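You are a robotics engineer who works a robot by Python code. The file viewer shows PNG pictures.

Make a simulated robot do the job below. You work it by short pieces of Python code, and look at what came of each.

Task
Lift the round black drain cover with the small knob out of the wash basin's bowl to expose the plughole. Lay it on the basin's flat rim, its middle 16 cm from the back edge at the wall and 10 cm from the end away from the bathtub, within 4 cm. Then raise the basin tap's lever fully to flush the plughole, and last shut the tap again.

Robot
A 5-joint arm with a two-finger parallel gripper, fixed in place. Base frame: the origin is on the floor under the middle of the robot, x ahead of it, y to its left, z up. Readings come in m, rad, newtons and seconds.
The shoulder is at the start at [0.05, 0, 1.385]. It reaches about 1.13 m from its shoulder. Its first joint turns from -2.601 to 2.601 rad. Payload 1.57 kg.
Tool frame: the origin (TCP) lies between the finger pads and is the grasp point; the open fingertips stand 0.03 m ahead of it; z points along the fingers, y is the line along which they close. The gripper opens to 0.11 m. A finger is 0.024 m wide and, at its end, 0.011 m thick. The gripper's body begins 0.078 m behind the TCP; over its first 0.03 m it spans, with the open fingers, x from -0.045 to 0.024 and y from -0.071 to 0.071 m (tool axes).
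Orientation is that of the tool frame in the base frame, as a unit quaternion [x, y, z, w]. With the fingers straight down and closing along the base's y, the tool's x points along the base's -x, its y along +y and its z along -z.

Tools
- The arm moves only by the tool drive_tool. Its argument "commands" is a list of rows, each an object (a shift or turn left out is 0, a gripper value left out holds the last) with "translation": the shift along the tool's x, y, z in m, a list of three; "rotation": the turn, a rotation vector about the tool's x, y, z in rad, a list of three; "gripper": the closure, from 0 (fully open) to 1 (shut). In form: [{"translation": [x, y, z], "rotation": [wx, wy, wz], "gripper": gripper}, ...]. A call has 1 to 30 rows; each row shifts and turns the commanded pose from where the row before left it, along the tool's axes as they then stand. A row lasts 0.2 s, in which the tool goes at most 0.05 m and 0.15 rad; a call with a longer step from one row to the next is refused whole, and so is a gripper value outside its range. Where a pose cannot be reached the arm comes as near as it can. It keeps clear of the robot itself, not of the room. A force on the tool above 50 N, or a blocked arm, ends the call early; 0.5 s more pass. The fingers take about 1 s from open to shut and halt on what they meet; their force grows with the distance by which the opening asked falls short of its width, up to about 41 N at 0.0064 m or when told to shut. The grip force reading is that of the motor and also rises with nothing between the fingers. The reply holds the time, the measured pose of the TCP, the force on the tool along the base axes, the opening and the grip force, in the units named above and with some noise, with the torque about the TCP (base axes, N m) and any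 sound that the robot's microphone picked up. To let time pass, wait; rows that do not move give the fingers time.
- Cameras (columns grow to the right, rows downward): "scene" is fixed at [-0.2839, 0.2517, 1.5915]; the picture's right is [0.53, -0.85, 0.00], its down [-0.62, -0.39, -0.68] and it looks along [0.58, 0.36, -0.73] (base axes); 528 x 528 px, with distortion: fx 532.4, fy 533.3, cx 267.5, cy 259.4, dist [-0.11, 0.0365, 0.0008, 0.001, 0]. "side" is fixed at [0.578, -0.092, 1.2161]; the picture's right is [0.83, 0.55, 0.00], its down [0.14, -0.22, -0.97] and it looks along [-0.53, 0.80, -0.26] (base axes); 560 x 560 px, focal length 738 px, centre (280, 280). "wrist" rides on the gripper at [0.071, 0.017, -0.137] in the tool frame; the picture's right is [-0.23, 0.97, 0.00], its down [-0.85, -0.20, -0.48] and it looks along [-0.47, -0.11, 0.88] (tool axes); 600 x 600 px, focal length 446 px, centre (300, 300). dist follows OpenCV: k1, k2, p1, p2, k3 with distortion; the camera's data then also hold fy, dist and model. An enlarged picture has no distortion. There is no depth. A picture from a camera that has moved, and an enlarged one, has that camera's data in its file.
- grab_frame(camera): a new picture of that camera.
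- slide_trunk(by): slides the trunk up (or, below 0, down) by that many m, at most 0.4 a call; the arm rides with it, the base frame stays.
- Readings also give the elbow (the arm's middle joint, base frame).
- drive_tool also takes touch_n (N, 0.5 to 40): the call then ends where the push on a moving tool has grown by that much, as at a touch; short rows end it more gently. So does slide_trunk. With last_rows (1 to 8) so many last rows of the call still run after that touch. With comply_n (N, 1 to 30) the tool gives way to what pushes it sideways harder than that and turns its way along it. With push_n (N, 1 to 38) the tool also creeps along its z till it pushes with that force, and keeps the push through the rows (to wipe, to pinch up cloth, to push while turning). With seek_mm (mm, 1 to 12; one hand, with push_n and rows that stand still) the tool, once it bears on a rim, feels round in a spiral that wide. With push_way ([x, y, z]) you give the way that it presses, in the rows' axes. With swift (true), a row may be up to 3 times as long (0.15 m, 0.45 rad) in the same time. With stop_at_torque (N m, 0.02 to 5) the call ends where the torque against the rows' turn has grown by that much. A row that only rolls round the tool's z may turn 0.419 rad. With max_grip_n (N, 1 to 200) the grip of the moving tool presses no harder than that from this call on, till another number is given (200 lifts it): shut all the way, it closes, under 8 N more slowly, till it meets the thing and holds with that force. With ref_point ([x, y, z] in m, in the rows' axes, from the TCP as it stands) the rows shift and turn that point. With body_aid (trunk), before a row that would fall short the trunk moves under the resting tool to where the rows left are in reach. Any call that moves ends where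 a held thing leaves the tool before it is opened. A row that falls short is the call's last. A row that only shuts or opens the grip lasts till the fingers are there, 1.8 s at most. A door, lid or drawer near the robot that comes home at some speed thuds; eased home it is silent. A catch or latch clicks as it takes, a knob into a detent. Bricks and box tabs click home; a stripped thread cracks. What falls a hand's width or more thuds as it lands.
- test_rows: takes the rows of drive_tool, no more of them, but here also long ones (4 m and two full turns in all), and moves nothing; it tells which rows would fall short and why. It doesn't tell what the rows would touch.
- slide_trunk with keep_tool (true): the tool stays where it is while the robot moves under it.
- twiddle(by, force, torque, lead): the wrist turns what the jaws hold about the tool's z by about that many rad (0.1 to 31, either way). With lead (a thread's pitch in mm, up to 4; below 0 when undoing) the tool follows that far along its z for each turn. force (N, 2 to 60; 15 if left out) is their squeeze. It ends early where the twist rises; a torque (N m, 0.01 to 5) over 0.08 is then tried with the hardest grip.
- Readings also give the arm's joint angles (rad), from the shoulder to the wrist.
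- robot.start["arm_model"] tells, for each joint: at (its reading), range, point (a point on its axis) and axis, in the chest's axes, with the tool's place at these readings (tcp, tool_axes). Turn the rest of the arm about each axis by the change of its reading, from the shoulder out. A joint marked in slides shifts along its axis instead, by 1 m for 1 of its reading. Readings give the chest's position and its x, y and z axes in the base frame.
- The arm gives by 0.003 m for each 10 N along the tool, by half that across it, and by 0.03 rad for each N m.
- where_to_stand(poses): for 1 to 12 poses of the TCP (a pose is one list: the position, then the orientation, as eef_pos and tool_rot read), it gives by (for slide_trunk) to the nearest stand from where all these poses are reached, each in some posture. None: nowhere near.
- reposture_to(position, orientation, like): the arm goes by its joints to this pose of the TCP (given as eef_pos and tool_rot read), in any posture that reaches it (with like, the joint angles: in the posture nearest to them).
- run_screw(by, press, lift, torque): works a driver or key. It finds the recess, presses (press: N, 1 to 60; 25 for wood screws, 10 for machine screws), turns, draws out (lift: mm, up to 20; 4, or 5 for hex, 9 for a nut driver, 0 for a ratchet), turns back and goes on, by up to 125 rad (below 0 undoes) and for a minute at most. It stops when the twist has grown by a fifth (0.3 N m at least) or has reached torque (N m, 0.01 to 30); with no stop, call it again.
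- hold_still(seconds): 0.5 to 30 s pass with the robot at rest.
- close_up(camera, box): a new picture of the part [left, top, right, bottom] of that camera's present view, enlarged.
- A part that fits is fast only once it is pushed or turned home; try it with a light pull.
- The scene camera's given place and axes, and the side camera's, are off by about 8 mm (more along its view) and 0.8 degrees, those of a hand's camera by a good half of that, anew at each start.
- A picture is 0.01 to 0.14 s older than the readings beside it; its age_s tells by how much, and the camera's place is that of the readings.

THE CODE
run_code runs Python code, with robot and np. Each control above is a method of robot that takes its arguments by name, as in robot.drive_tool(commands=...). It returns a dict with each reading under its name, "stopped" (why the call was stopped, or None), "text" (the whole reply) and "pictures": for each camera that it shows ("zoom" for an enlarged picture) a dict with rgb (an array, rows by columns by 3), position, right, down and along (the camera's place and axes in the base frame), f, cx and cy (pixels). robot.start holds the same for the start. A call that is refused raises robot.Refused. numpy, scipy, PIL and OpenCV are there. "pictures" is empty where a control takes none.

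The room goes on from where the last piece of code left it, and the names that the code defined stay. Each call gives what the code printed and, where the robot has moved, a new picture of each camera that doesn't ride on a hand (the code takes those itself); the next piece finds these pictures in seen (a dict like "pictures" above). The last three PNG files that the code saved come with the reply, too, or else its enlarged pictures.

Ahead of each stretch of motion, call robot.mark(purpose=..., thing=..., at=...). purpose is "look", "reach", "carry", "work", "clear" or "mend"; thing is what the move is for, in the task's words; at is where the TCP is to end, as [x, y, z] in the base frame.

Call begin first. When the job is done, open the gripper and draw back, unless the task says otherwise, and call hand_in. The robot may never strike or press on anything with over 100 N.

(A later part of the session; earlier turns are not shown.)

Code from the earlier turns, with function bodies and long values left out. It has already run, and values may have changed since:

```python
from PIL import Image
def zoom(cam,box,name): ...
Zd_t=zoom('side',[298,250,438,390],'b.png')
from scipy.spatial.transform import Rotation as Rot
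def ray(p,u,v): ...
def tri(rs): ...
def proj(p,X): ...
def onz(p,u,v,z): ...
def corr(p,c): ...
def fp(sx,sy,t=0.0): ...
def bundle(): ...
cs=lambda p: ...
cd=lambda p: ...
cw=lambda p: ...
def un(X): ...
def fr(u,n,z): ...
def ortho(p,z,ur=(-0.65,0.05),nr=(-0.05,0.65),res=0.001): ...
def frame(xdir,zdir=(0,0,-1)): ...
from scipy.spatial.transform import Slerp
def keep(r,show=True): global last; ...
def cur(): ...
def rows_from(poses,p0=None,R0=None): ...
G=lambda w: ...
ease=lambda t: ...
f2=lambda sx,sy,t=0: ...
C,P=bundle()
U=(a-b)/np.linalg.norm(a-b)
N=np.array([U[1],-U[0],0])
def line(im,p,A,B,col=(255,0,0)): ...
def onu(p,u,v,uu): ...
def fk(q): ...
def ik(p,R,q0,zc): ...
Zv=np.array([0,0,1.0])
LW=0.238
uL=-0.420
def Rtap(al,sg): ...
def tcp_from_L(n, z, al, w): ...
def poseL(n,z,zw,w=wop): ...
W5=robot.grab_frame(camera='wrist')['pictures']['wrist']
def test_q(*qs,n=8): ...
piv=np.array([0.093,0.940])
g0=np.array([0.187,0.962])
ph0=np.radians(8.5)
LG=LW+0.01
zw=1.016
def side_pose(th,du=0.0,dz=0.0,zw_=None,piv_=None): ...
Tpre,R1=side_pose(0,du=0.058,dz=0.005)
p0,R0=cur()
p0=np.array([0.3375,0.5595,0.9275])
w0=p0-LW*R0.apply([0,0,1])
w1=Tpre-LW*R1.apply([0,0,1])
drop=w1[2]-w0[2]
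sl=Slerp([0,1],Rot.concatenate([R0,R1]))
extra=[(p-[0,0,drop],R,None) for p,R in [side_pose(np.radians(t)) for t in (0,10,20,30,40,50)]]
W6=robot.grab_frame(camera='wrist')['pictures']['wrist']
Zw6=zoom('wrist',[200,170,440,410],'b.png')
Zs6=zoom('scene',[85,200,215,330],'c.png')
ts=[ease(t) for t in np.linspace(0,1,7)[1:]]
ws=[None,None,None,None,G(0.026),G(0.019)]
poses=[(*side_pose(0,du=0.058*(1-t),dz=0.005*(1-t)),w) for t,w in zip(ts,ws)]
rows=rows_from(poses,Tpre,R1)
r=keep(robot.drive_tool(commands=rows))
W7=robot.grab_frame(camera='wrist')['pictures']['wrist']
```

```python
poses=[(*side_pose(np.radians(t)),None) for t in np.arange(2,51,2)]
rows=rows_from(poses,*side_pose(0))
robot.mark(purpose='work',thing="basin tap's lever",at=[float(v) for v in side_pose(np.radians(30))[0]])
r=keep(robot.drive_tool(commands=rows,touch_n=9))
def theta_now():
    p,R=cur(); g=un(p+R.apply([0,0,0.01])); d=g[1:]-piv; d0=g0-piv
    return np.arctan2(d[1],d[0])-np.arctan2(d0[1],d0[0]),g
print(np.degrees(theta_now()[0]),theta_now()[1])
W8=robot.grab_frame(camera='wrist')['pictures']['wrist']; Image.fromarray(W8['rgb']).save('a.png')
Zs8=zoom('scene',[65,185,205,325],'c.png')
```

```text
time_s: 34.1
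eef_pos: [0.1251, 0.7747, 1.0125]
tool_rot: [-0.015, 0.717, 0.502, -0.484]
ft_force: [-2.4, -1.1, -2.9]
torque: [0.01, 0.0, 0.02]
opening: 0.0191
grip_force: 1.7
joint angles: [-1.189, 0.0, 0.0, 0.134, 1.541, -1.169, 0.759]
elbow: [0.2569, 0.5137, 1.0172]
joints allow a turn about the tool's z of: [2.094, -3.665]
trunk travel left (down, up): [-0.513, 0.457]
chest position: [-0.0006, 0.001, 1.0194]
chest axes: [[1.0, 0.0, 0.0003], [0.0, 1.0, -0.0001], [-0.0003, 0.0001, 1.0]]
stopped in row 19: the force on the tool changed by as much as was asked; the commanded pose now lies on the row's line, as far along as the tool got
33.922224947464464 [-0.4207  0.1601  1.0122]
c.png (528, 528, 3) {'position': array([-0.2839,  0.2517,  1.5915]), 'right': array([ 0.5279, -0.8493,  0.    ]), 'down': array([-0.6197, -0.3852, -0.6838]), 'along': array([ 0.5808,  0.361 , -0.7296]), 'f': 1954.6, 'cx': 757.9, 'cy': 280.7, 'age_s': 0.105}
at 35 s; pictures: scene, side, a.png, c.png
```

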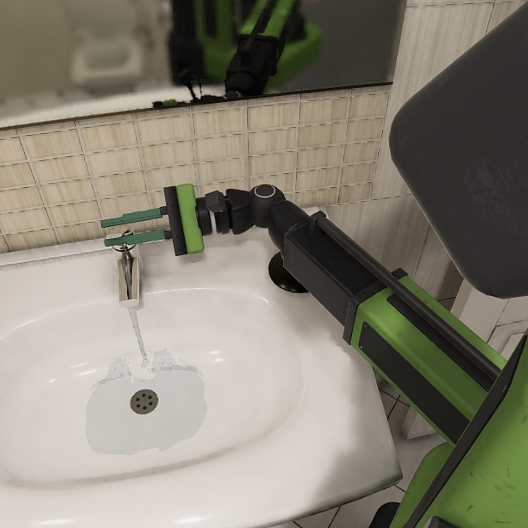

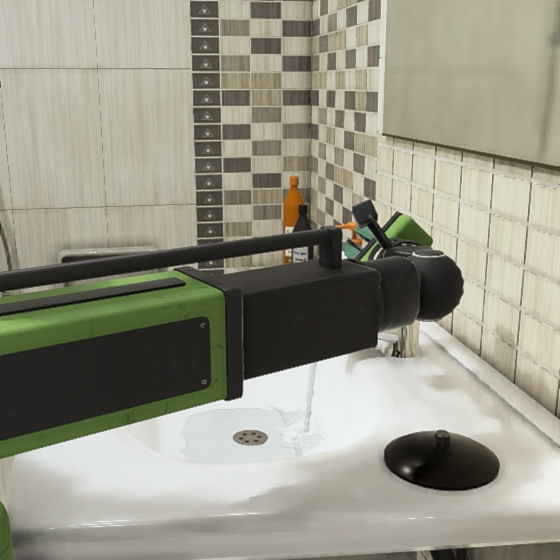

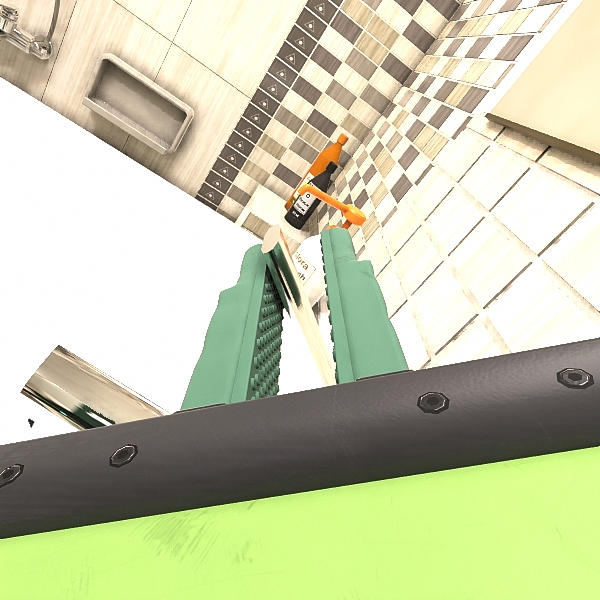

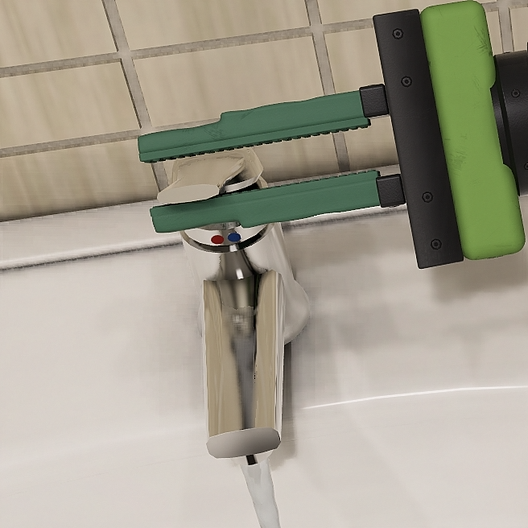

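```python
X,e=tri([ray(cs(Zs8),188,193),ray(cw(W8),271,239)]); t1=un(X); t0=un((P['levL']+P['levR'])/2)
print(t0,t1,e)
for pv in ([0.093,0.94],[0.093,0.935],[0.093,0.93],[0.093,0.945]):
    a=t0[1:]-pv;b=t1[1:]-pv; print(pv,np.linalg.norm(a),np.linalg.norm(b),np.degrees(np.arctan2(b[1],b[0])-np.arctan2(a[1],a[0])))
```

```text
[-0.4202  0.2046  0.9649] [-0.4211  0.1802  1.0203] [0.0002, 0.0002]
[0.093, 0.94] 0.11431914571319676 0.11848167945341238 30.07255895728219
[0.093, 0.935] 0.11551025265887717 0.12192413906688593 29.37985931550102
[0.093, 0.93] 0.11690325000632007 0.12547144299920018 28.64438499483634
[0.093, 0.945] 0.11333629464506319 0.11515346735987139 30.71005669985899
at 35 s; pictures: none, as the robot has not moved
```

```python
th,_=theta_now()
rows=rows_from([(*side_pose(th+np.radians(t)),None) for t in (1,2,3)],*side_pose(th))
r=keep(robot.drive_tool(commands=rows+[{},{},{}],touch_n=14))
print(np.degrees(theta_now()[0]),theta_now()[1])
Zs9=zoom('scene',[65,185,205,325],'c.png')
```

```text
time_s: 39.6
eef_pos: [0.1255, 0.7745, 1.0123]
tool_rot: [-0.008, 0.717, 0.494, -0.491]
ft_force: [-1.6, -1.8, -3.8]
torque: [0.0, -0.08, -0.05]
opening: 0.0193
grip_force: 2.6
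joint angles: [-1.187, 0.0, 0.0, 0.136, 1.539, -1.178, 0.782]
elbow: [0.2589, 0.5122, 1.0185]
joints allow a turn about the tool's z of: [2.094, -3.665]
trunk travel left (down, up): [-0.513, 0.457]
chest position: [-0.0005, -0.0008, 1.019]
chest axes: [[1.0, 0.0, 0.0003], [0.0, 1.0, -0.0003], [-0.0003, 0.0003, 1.0]]
stopped in row 4: the force on the tool changed by as much as was asked; the commanded pose now lies on the row's line, as far along as the tool got
33.876804655023136 [-0.4203  0.16    1.012 ]
c.png (528, 528, 3) {'position': array([-0.2839,  0.2517,  1.5915]), 'right': array([ 0.5279, -0.8493,  0.    ]), 'down': array([-0.6197, -0.3852, -0.6838]), 'along': array([ 0.5808,  0.361 , -0.7296]), 'f': 1954.6, 'cx': 757.9, 'cy': 280.7, 'age_s': 0.058}
at 40 s; pictures: scene, side, c.png
```

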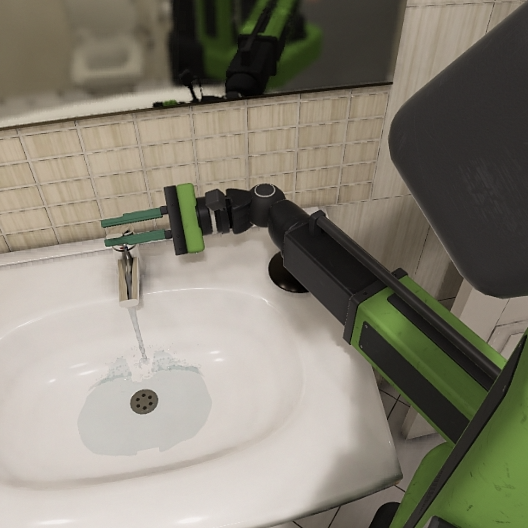

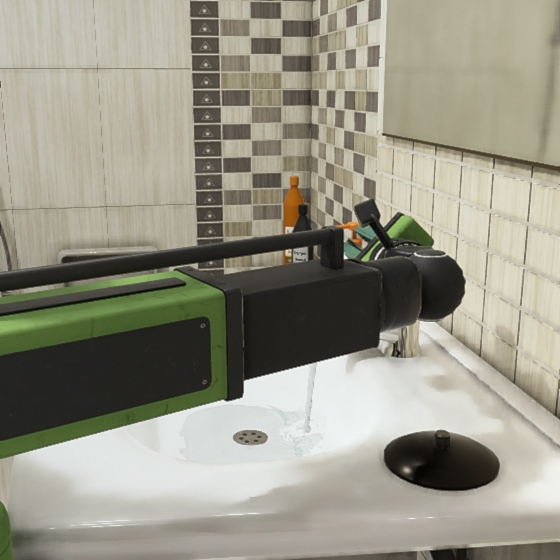

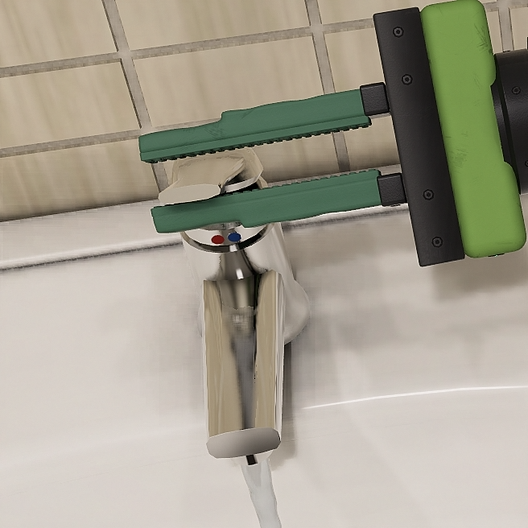

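```python
poses=[(*side_pose(np.radians(t)),None) for t in list(np.arange(32,-1,-2))+[-1.2,-2.4,-3.6,-4.8,-6,-7]]
p0,R0=cur(); p0=side_pose(theta_now()[0])[0]
rows=rows_from(poses,p0,R0)
robot.mark(purpose='work',thing="basin tap's lever",at=[float(v) for v in side_pose(np.radians(-3))[0]])
r=keep(robot.drive_tool(commands=rows+[{},{}],touch_n=14))
print(np.degrees(theta_now()[0]),theta_now()[1])
W9=robot.grab_frame(camera='wrist')['pictures']['wrist']; Image.fromarray(W9['rgb']).save('a.png')
Zs10=zoom('scene',[75,200,205,330],'c.png')
```

```text
time_s: 45.4
eef_pos: [0.1036, 0.7535, 0.9612]
tool_rot: [-0.276, 0.738, 0.562, -0.252]
ft_force: [-1.1, -0.7, 3.3]
torque: [0.05, 0.06, 0.03]
opening: 0.0192
grip_force: 1.3
joint angles: [-1.218, 0.0, 0.0, 0.11, 1.302, -1.148, 0.176]
elbow: [0.2323, 0.4959, 1.0179]
joints allow a turn about the tool's z of: [2.793, -3.142]
trunk travel left (down, up): [-0.514, 0.456]
chest position: [-0.0004, -0.0013, 1.0186]
chest axes: [[1.0, 0.0, 0.0002], [0.0, 1.0, 0.0002], [-0.0002, -0.0002, 1.0]]
stopped in row 24: the force on the tool changed by as much as was asked; the commanded pose now lies on the row's line, as far along as the tool got
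-2.2373424733677285 [-0.4205  0.1902  0.9588]
c.png (528, 528, 3) {'position': array([-0.2839,  0.2517,  1.5915]), 'right': array([ 0.5279, -0.8493,  0.    ]), 'down': array([-0.6197, -0.3852, -0.6838]), 'along': array([ 0.5808,  0.361 , -0.7296]), 'f': 2109.3, 'cx': 775.8, 'cy': 241.6, 'age_s': 0.072}
at 46 s; pictures: scene, side, a.png, c.png
```

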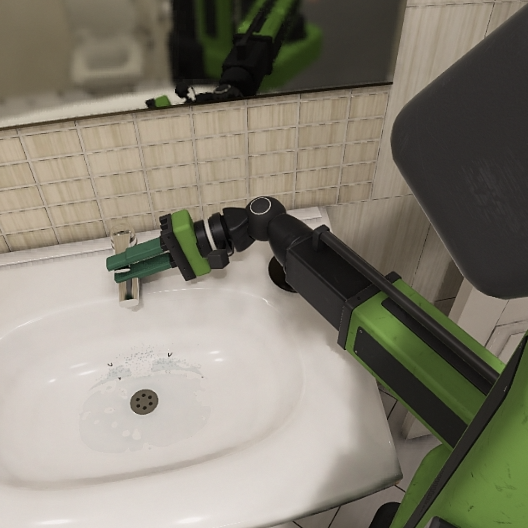

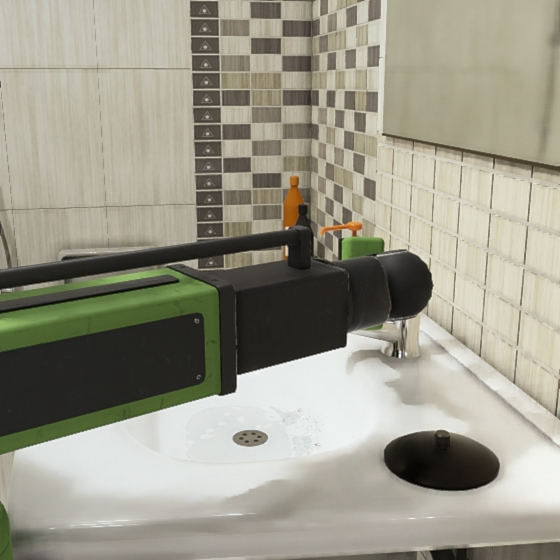

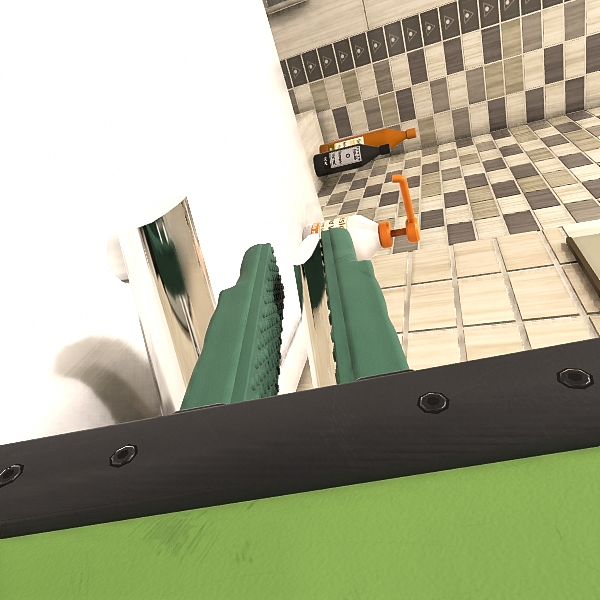

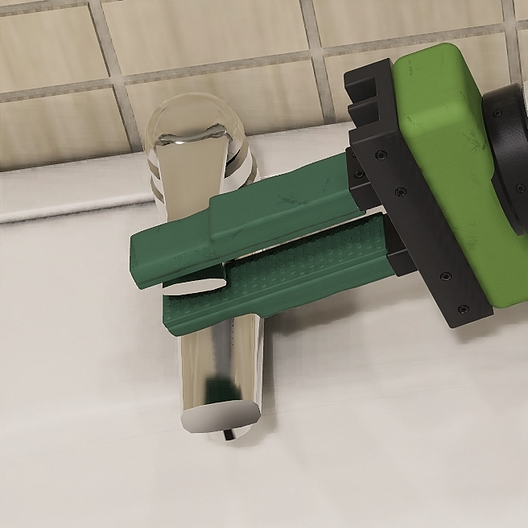

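```python
p0,R0=cur(); p0=side_pose(theta_now()[0])[0]
poses=[(*side_pose(np.radians(-1.4)),G(0.034)),(*side_pose(np.radians(-0.6)),None),(*side_pose(np.radians(-0.3),du=0.002),None)]
for du,g in ((0.010,None),(0.025,None),(0.045,None),(0.065,None),(0.08,None),(0.09,0.0),(0.094,None)):
    poses.append((*side_pose(0,du=du,dz=min(du,0.058)/0.058*0.004),g))
rows=rows_from(poses,p0,R0)
tt=robot.test_rows(commands=rows)['text']; print(tt); assert tt.startswith('every')
robot.mark(purpose='clear',thing="basin tap's lever",at=[float(v) for v in poses[-1][0]+[0,0,0.15]])
r=keep(robot.drive_tool(commands=rows)); print(un(cur()[0]))
assert r['stopped'] is None and un(cur()[0])[0]>-0.33
r=keep(robot.slide_trunk(by=0.15))
Za=zoom('side',[298,250,438,390],'a.png')
Image.fromarray(np.hstack([Zd_t['rgb'],Za['rgb']])).save('a.png')
Zb=zoom('side',[370,390,520,540],'b.png')
```

```text
every row is in reach
time_s: 49.5
eef_pos: [0.1714, 0.6874, 0.9679]
tool_rot: [-0.245, 0.738, 0.564, -0.279]
ft_force: [0.7, -0.1, -1.3]
torque: [0.02, -0.01, -0.02]
opening: 0.11
grip_force: 0.1
joint angles: [-1.072, 0.0, 0.0, 0.075, 1.351, -1.286, 0.201]
elbow: [0.2856, 0.4324, 1.0194]
joints allow a turn about the tool's z of: [2.793, -3.142]
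trunk travel left (down, up): [-0.514, 0.456]
chest position: [-0.0004, -0.001, 1.0188]
chest axes: [[1.0, 0.0, 0.0002], [0.0, 1.0, -0.0001], [-0.0002, 0.0001, 1.0]]
[-0.3161  0.1886  0.9679]
time_s: 51.8
eef_pos: [0.17, 0.6878, 1.1175]
tool_rot: [-0.245, 0.739, 0.562, -0.279]
ft_force: [-0.3, 0.6, -0.4]
torque: [0.01, -0.02, 0.06]
opening: 0.11
grip_force: 0.1
joint angles: [-1.072, 0.0, 0.0, 0.075, 1.347, -1.286, 0.206]
elbow: [0.283, 0.4351, 1.1672]
trunk travel left (down, up): [-0.664, 0.306]
chest position: [-0.0006, -0.0003, 1.1686]
chest axes: [[1.0, 0.0, 0.0002], [0.0, 1.0, -0.0001], [-0.0002, 0.0001, 1.0]]
a.png (560, 560, 3) {'position': array([ 0.578 , -0.092 ,  1.2161]), 'right': array([0.8328, 0.5536, 0.    ]), 'down': array([ 0.1431, -0.2153, -0.966 ]), 'along': array([-0.5348,  0.8044, -0.2585]), 'f': 2954.1, 'cx': -72.0, 'cy': 120.0, 'age_s': 0.068}
b.png (560, 560, 3) {'position': array([ 0.578 , -0.092 ,  1.2161]), 'right': array([0.8328, 0.5536, 0.    ]), 'down': array([ 0.1431, -0.2153, -0.966 ]), 'along': array([-0.5348,  0.8044, -0.2585]), 'f': 2757.2, 'cx': -336.0, 'cy': -410.7, 'age_s': 0.068}
at 52 s; pictures: scene, side, a.png, b.png
```

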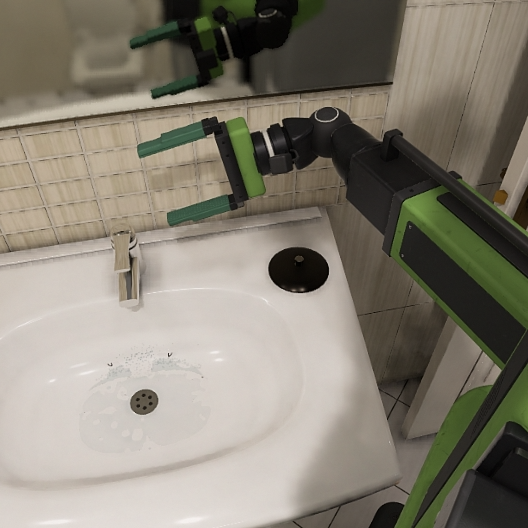

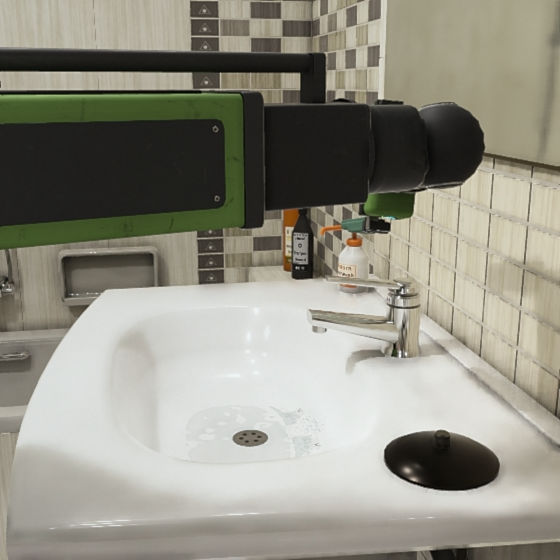

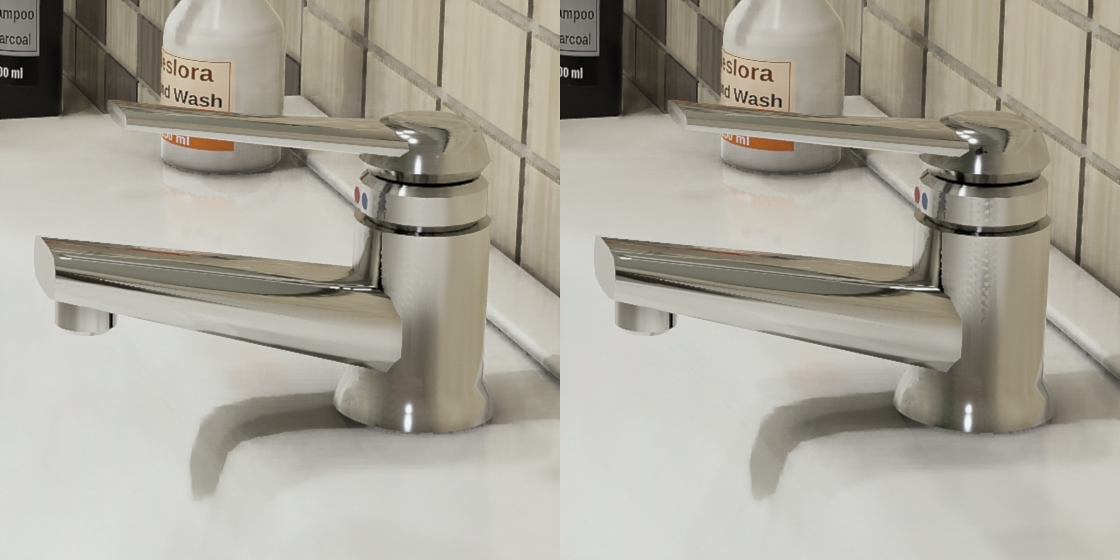

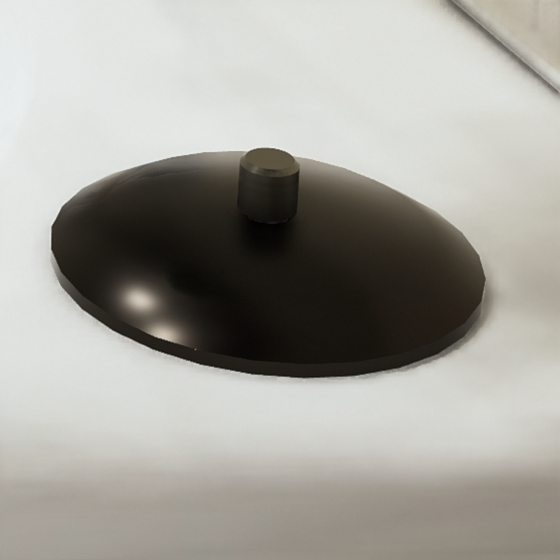

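Request:
hand_in()

```text
Handed in.
```

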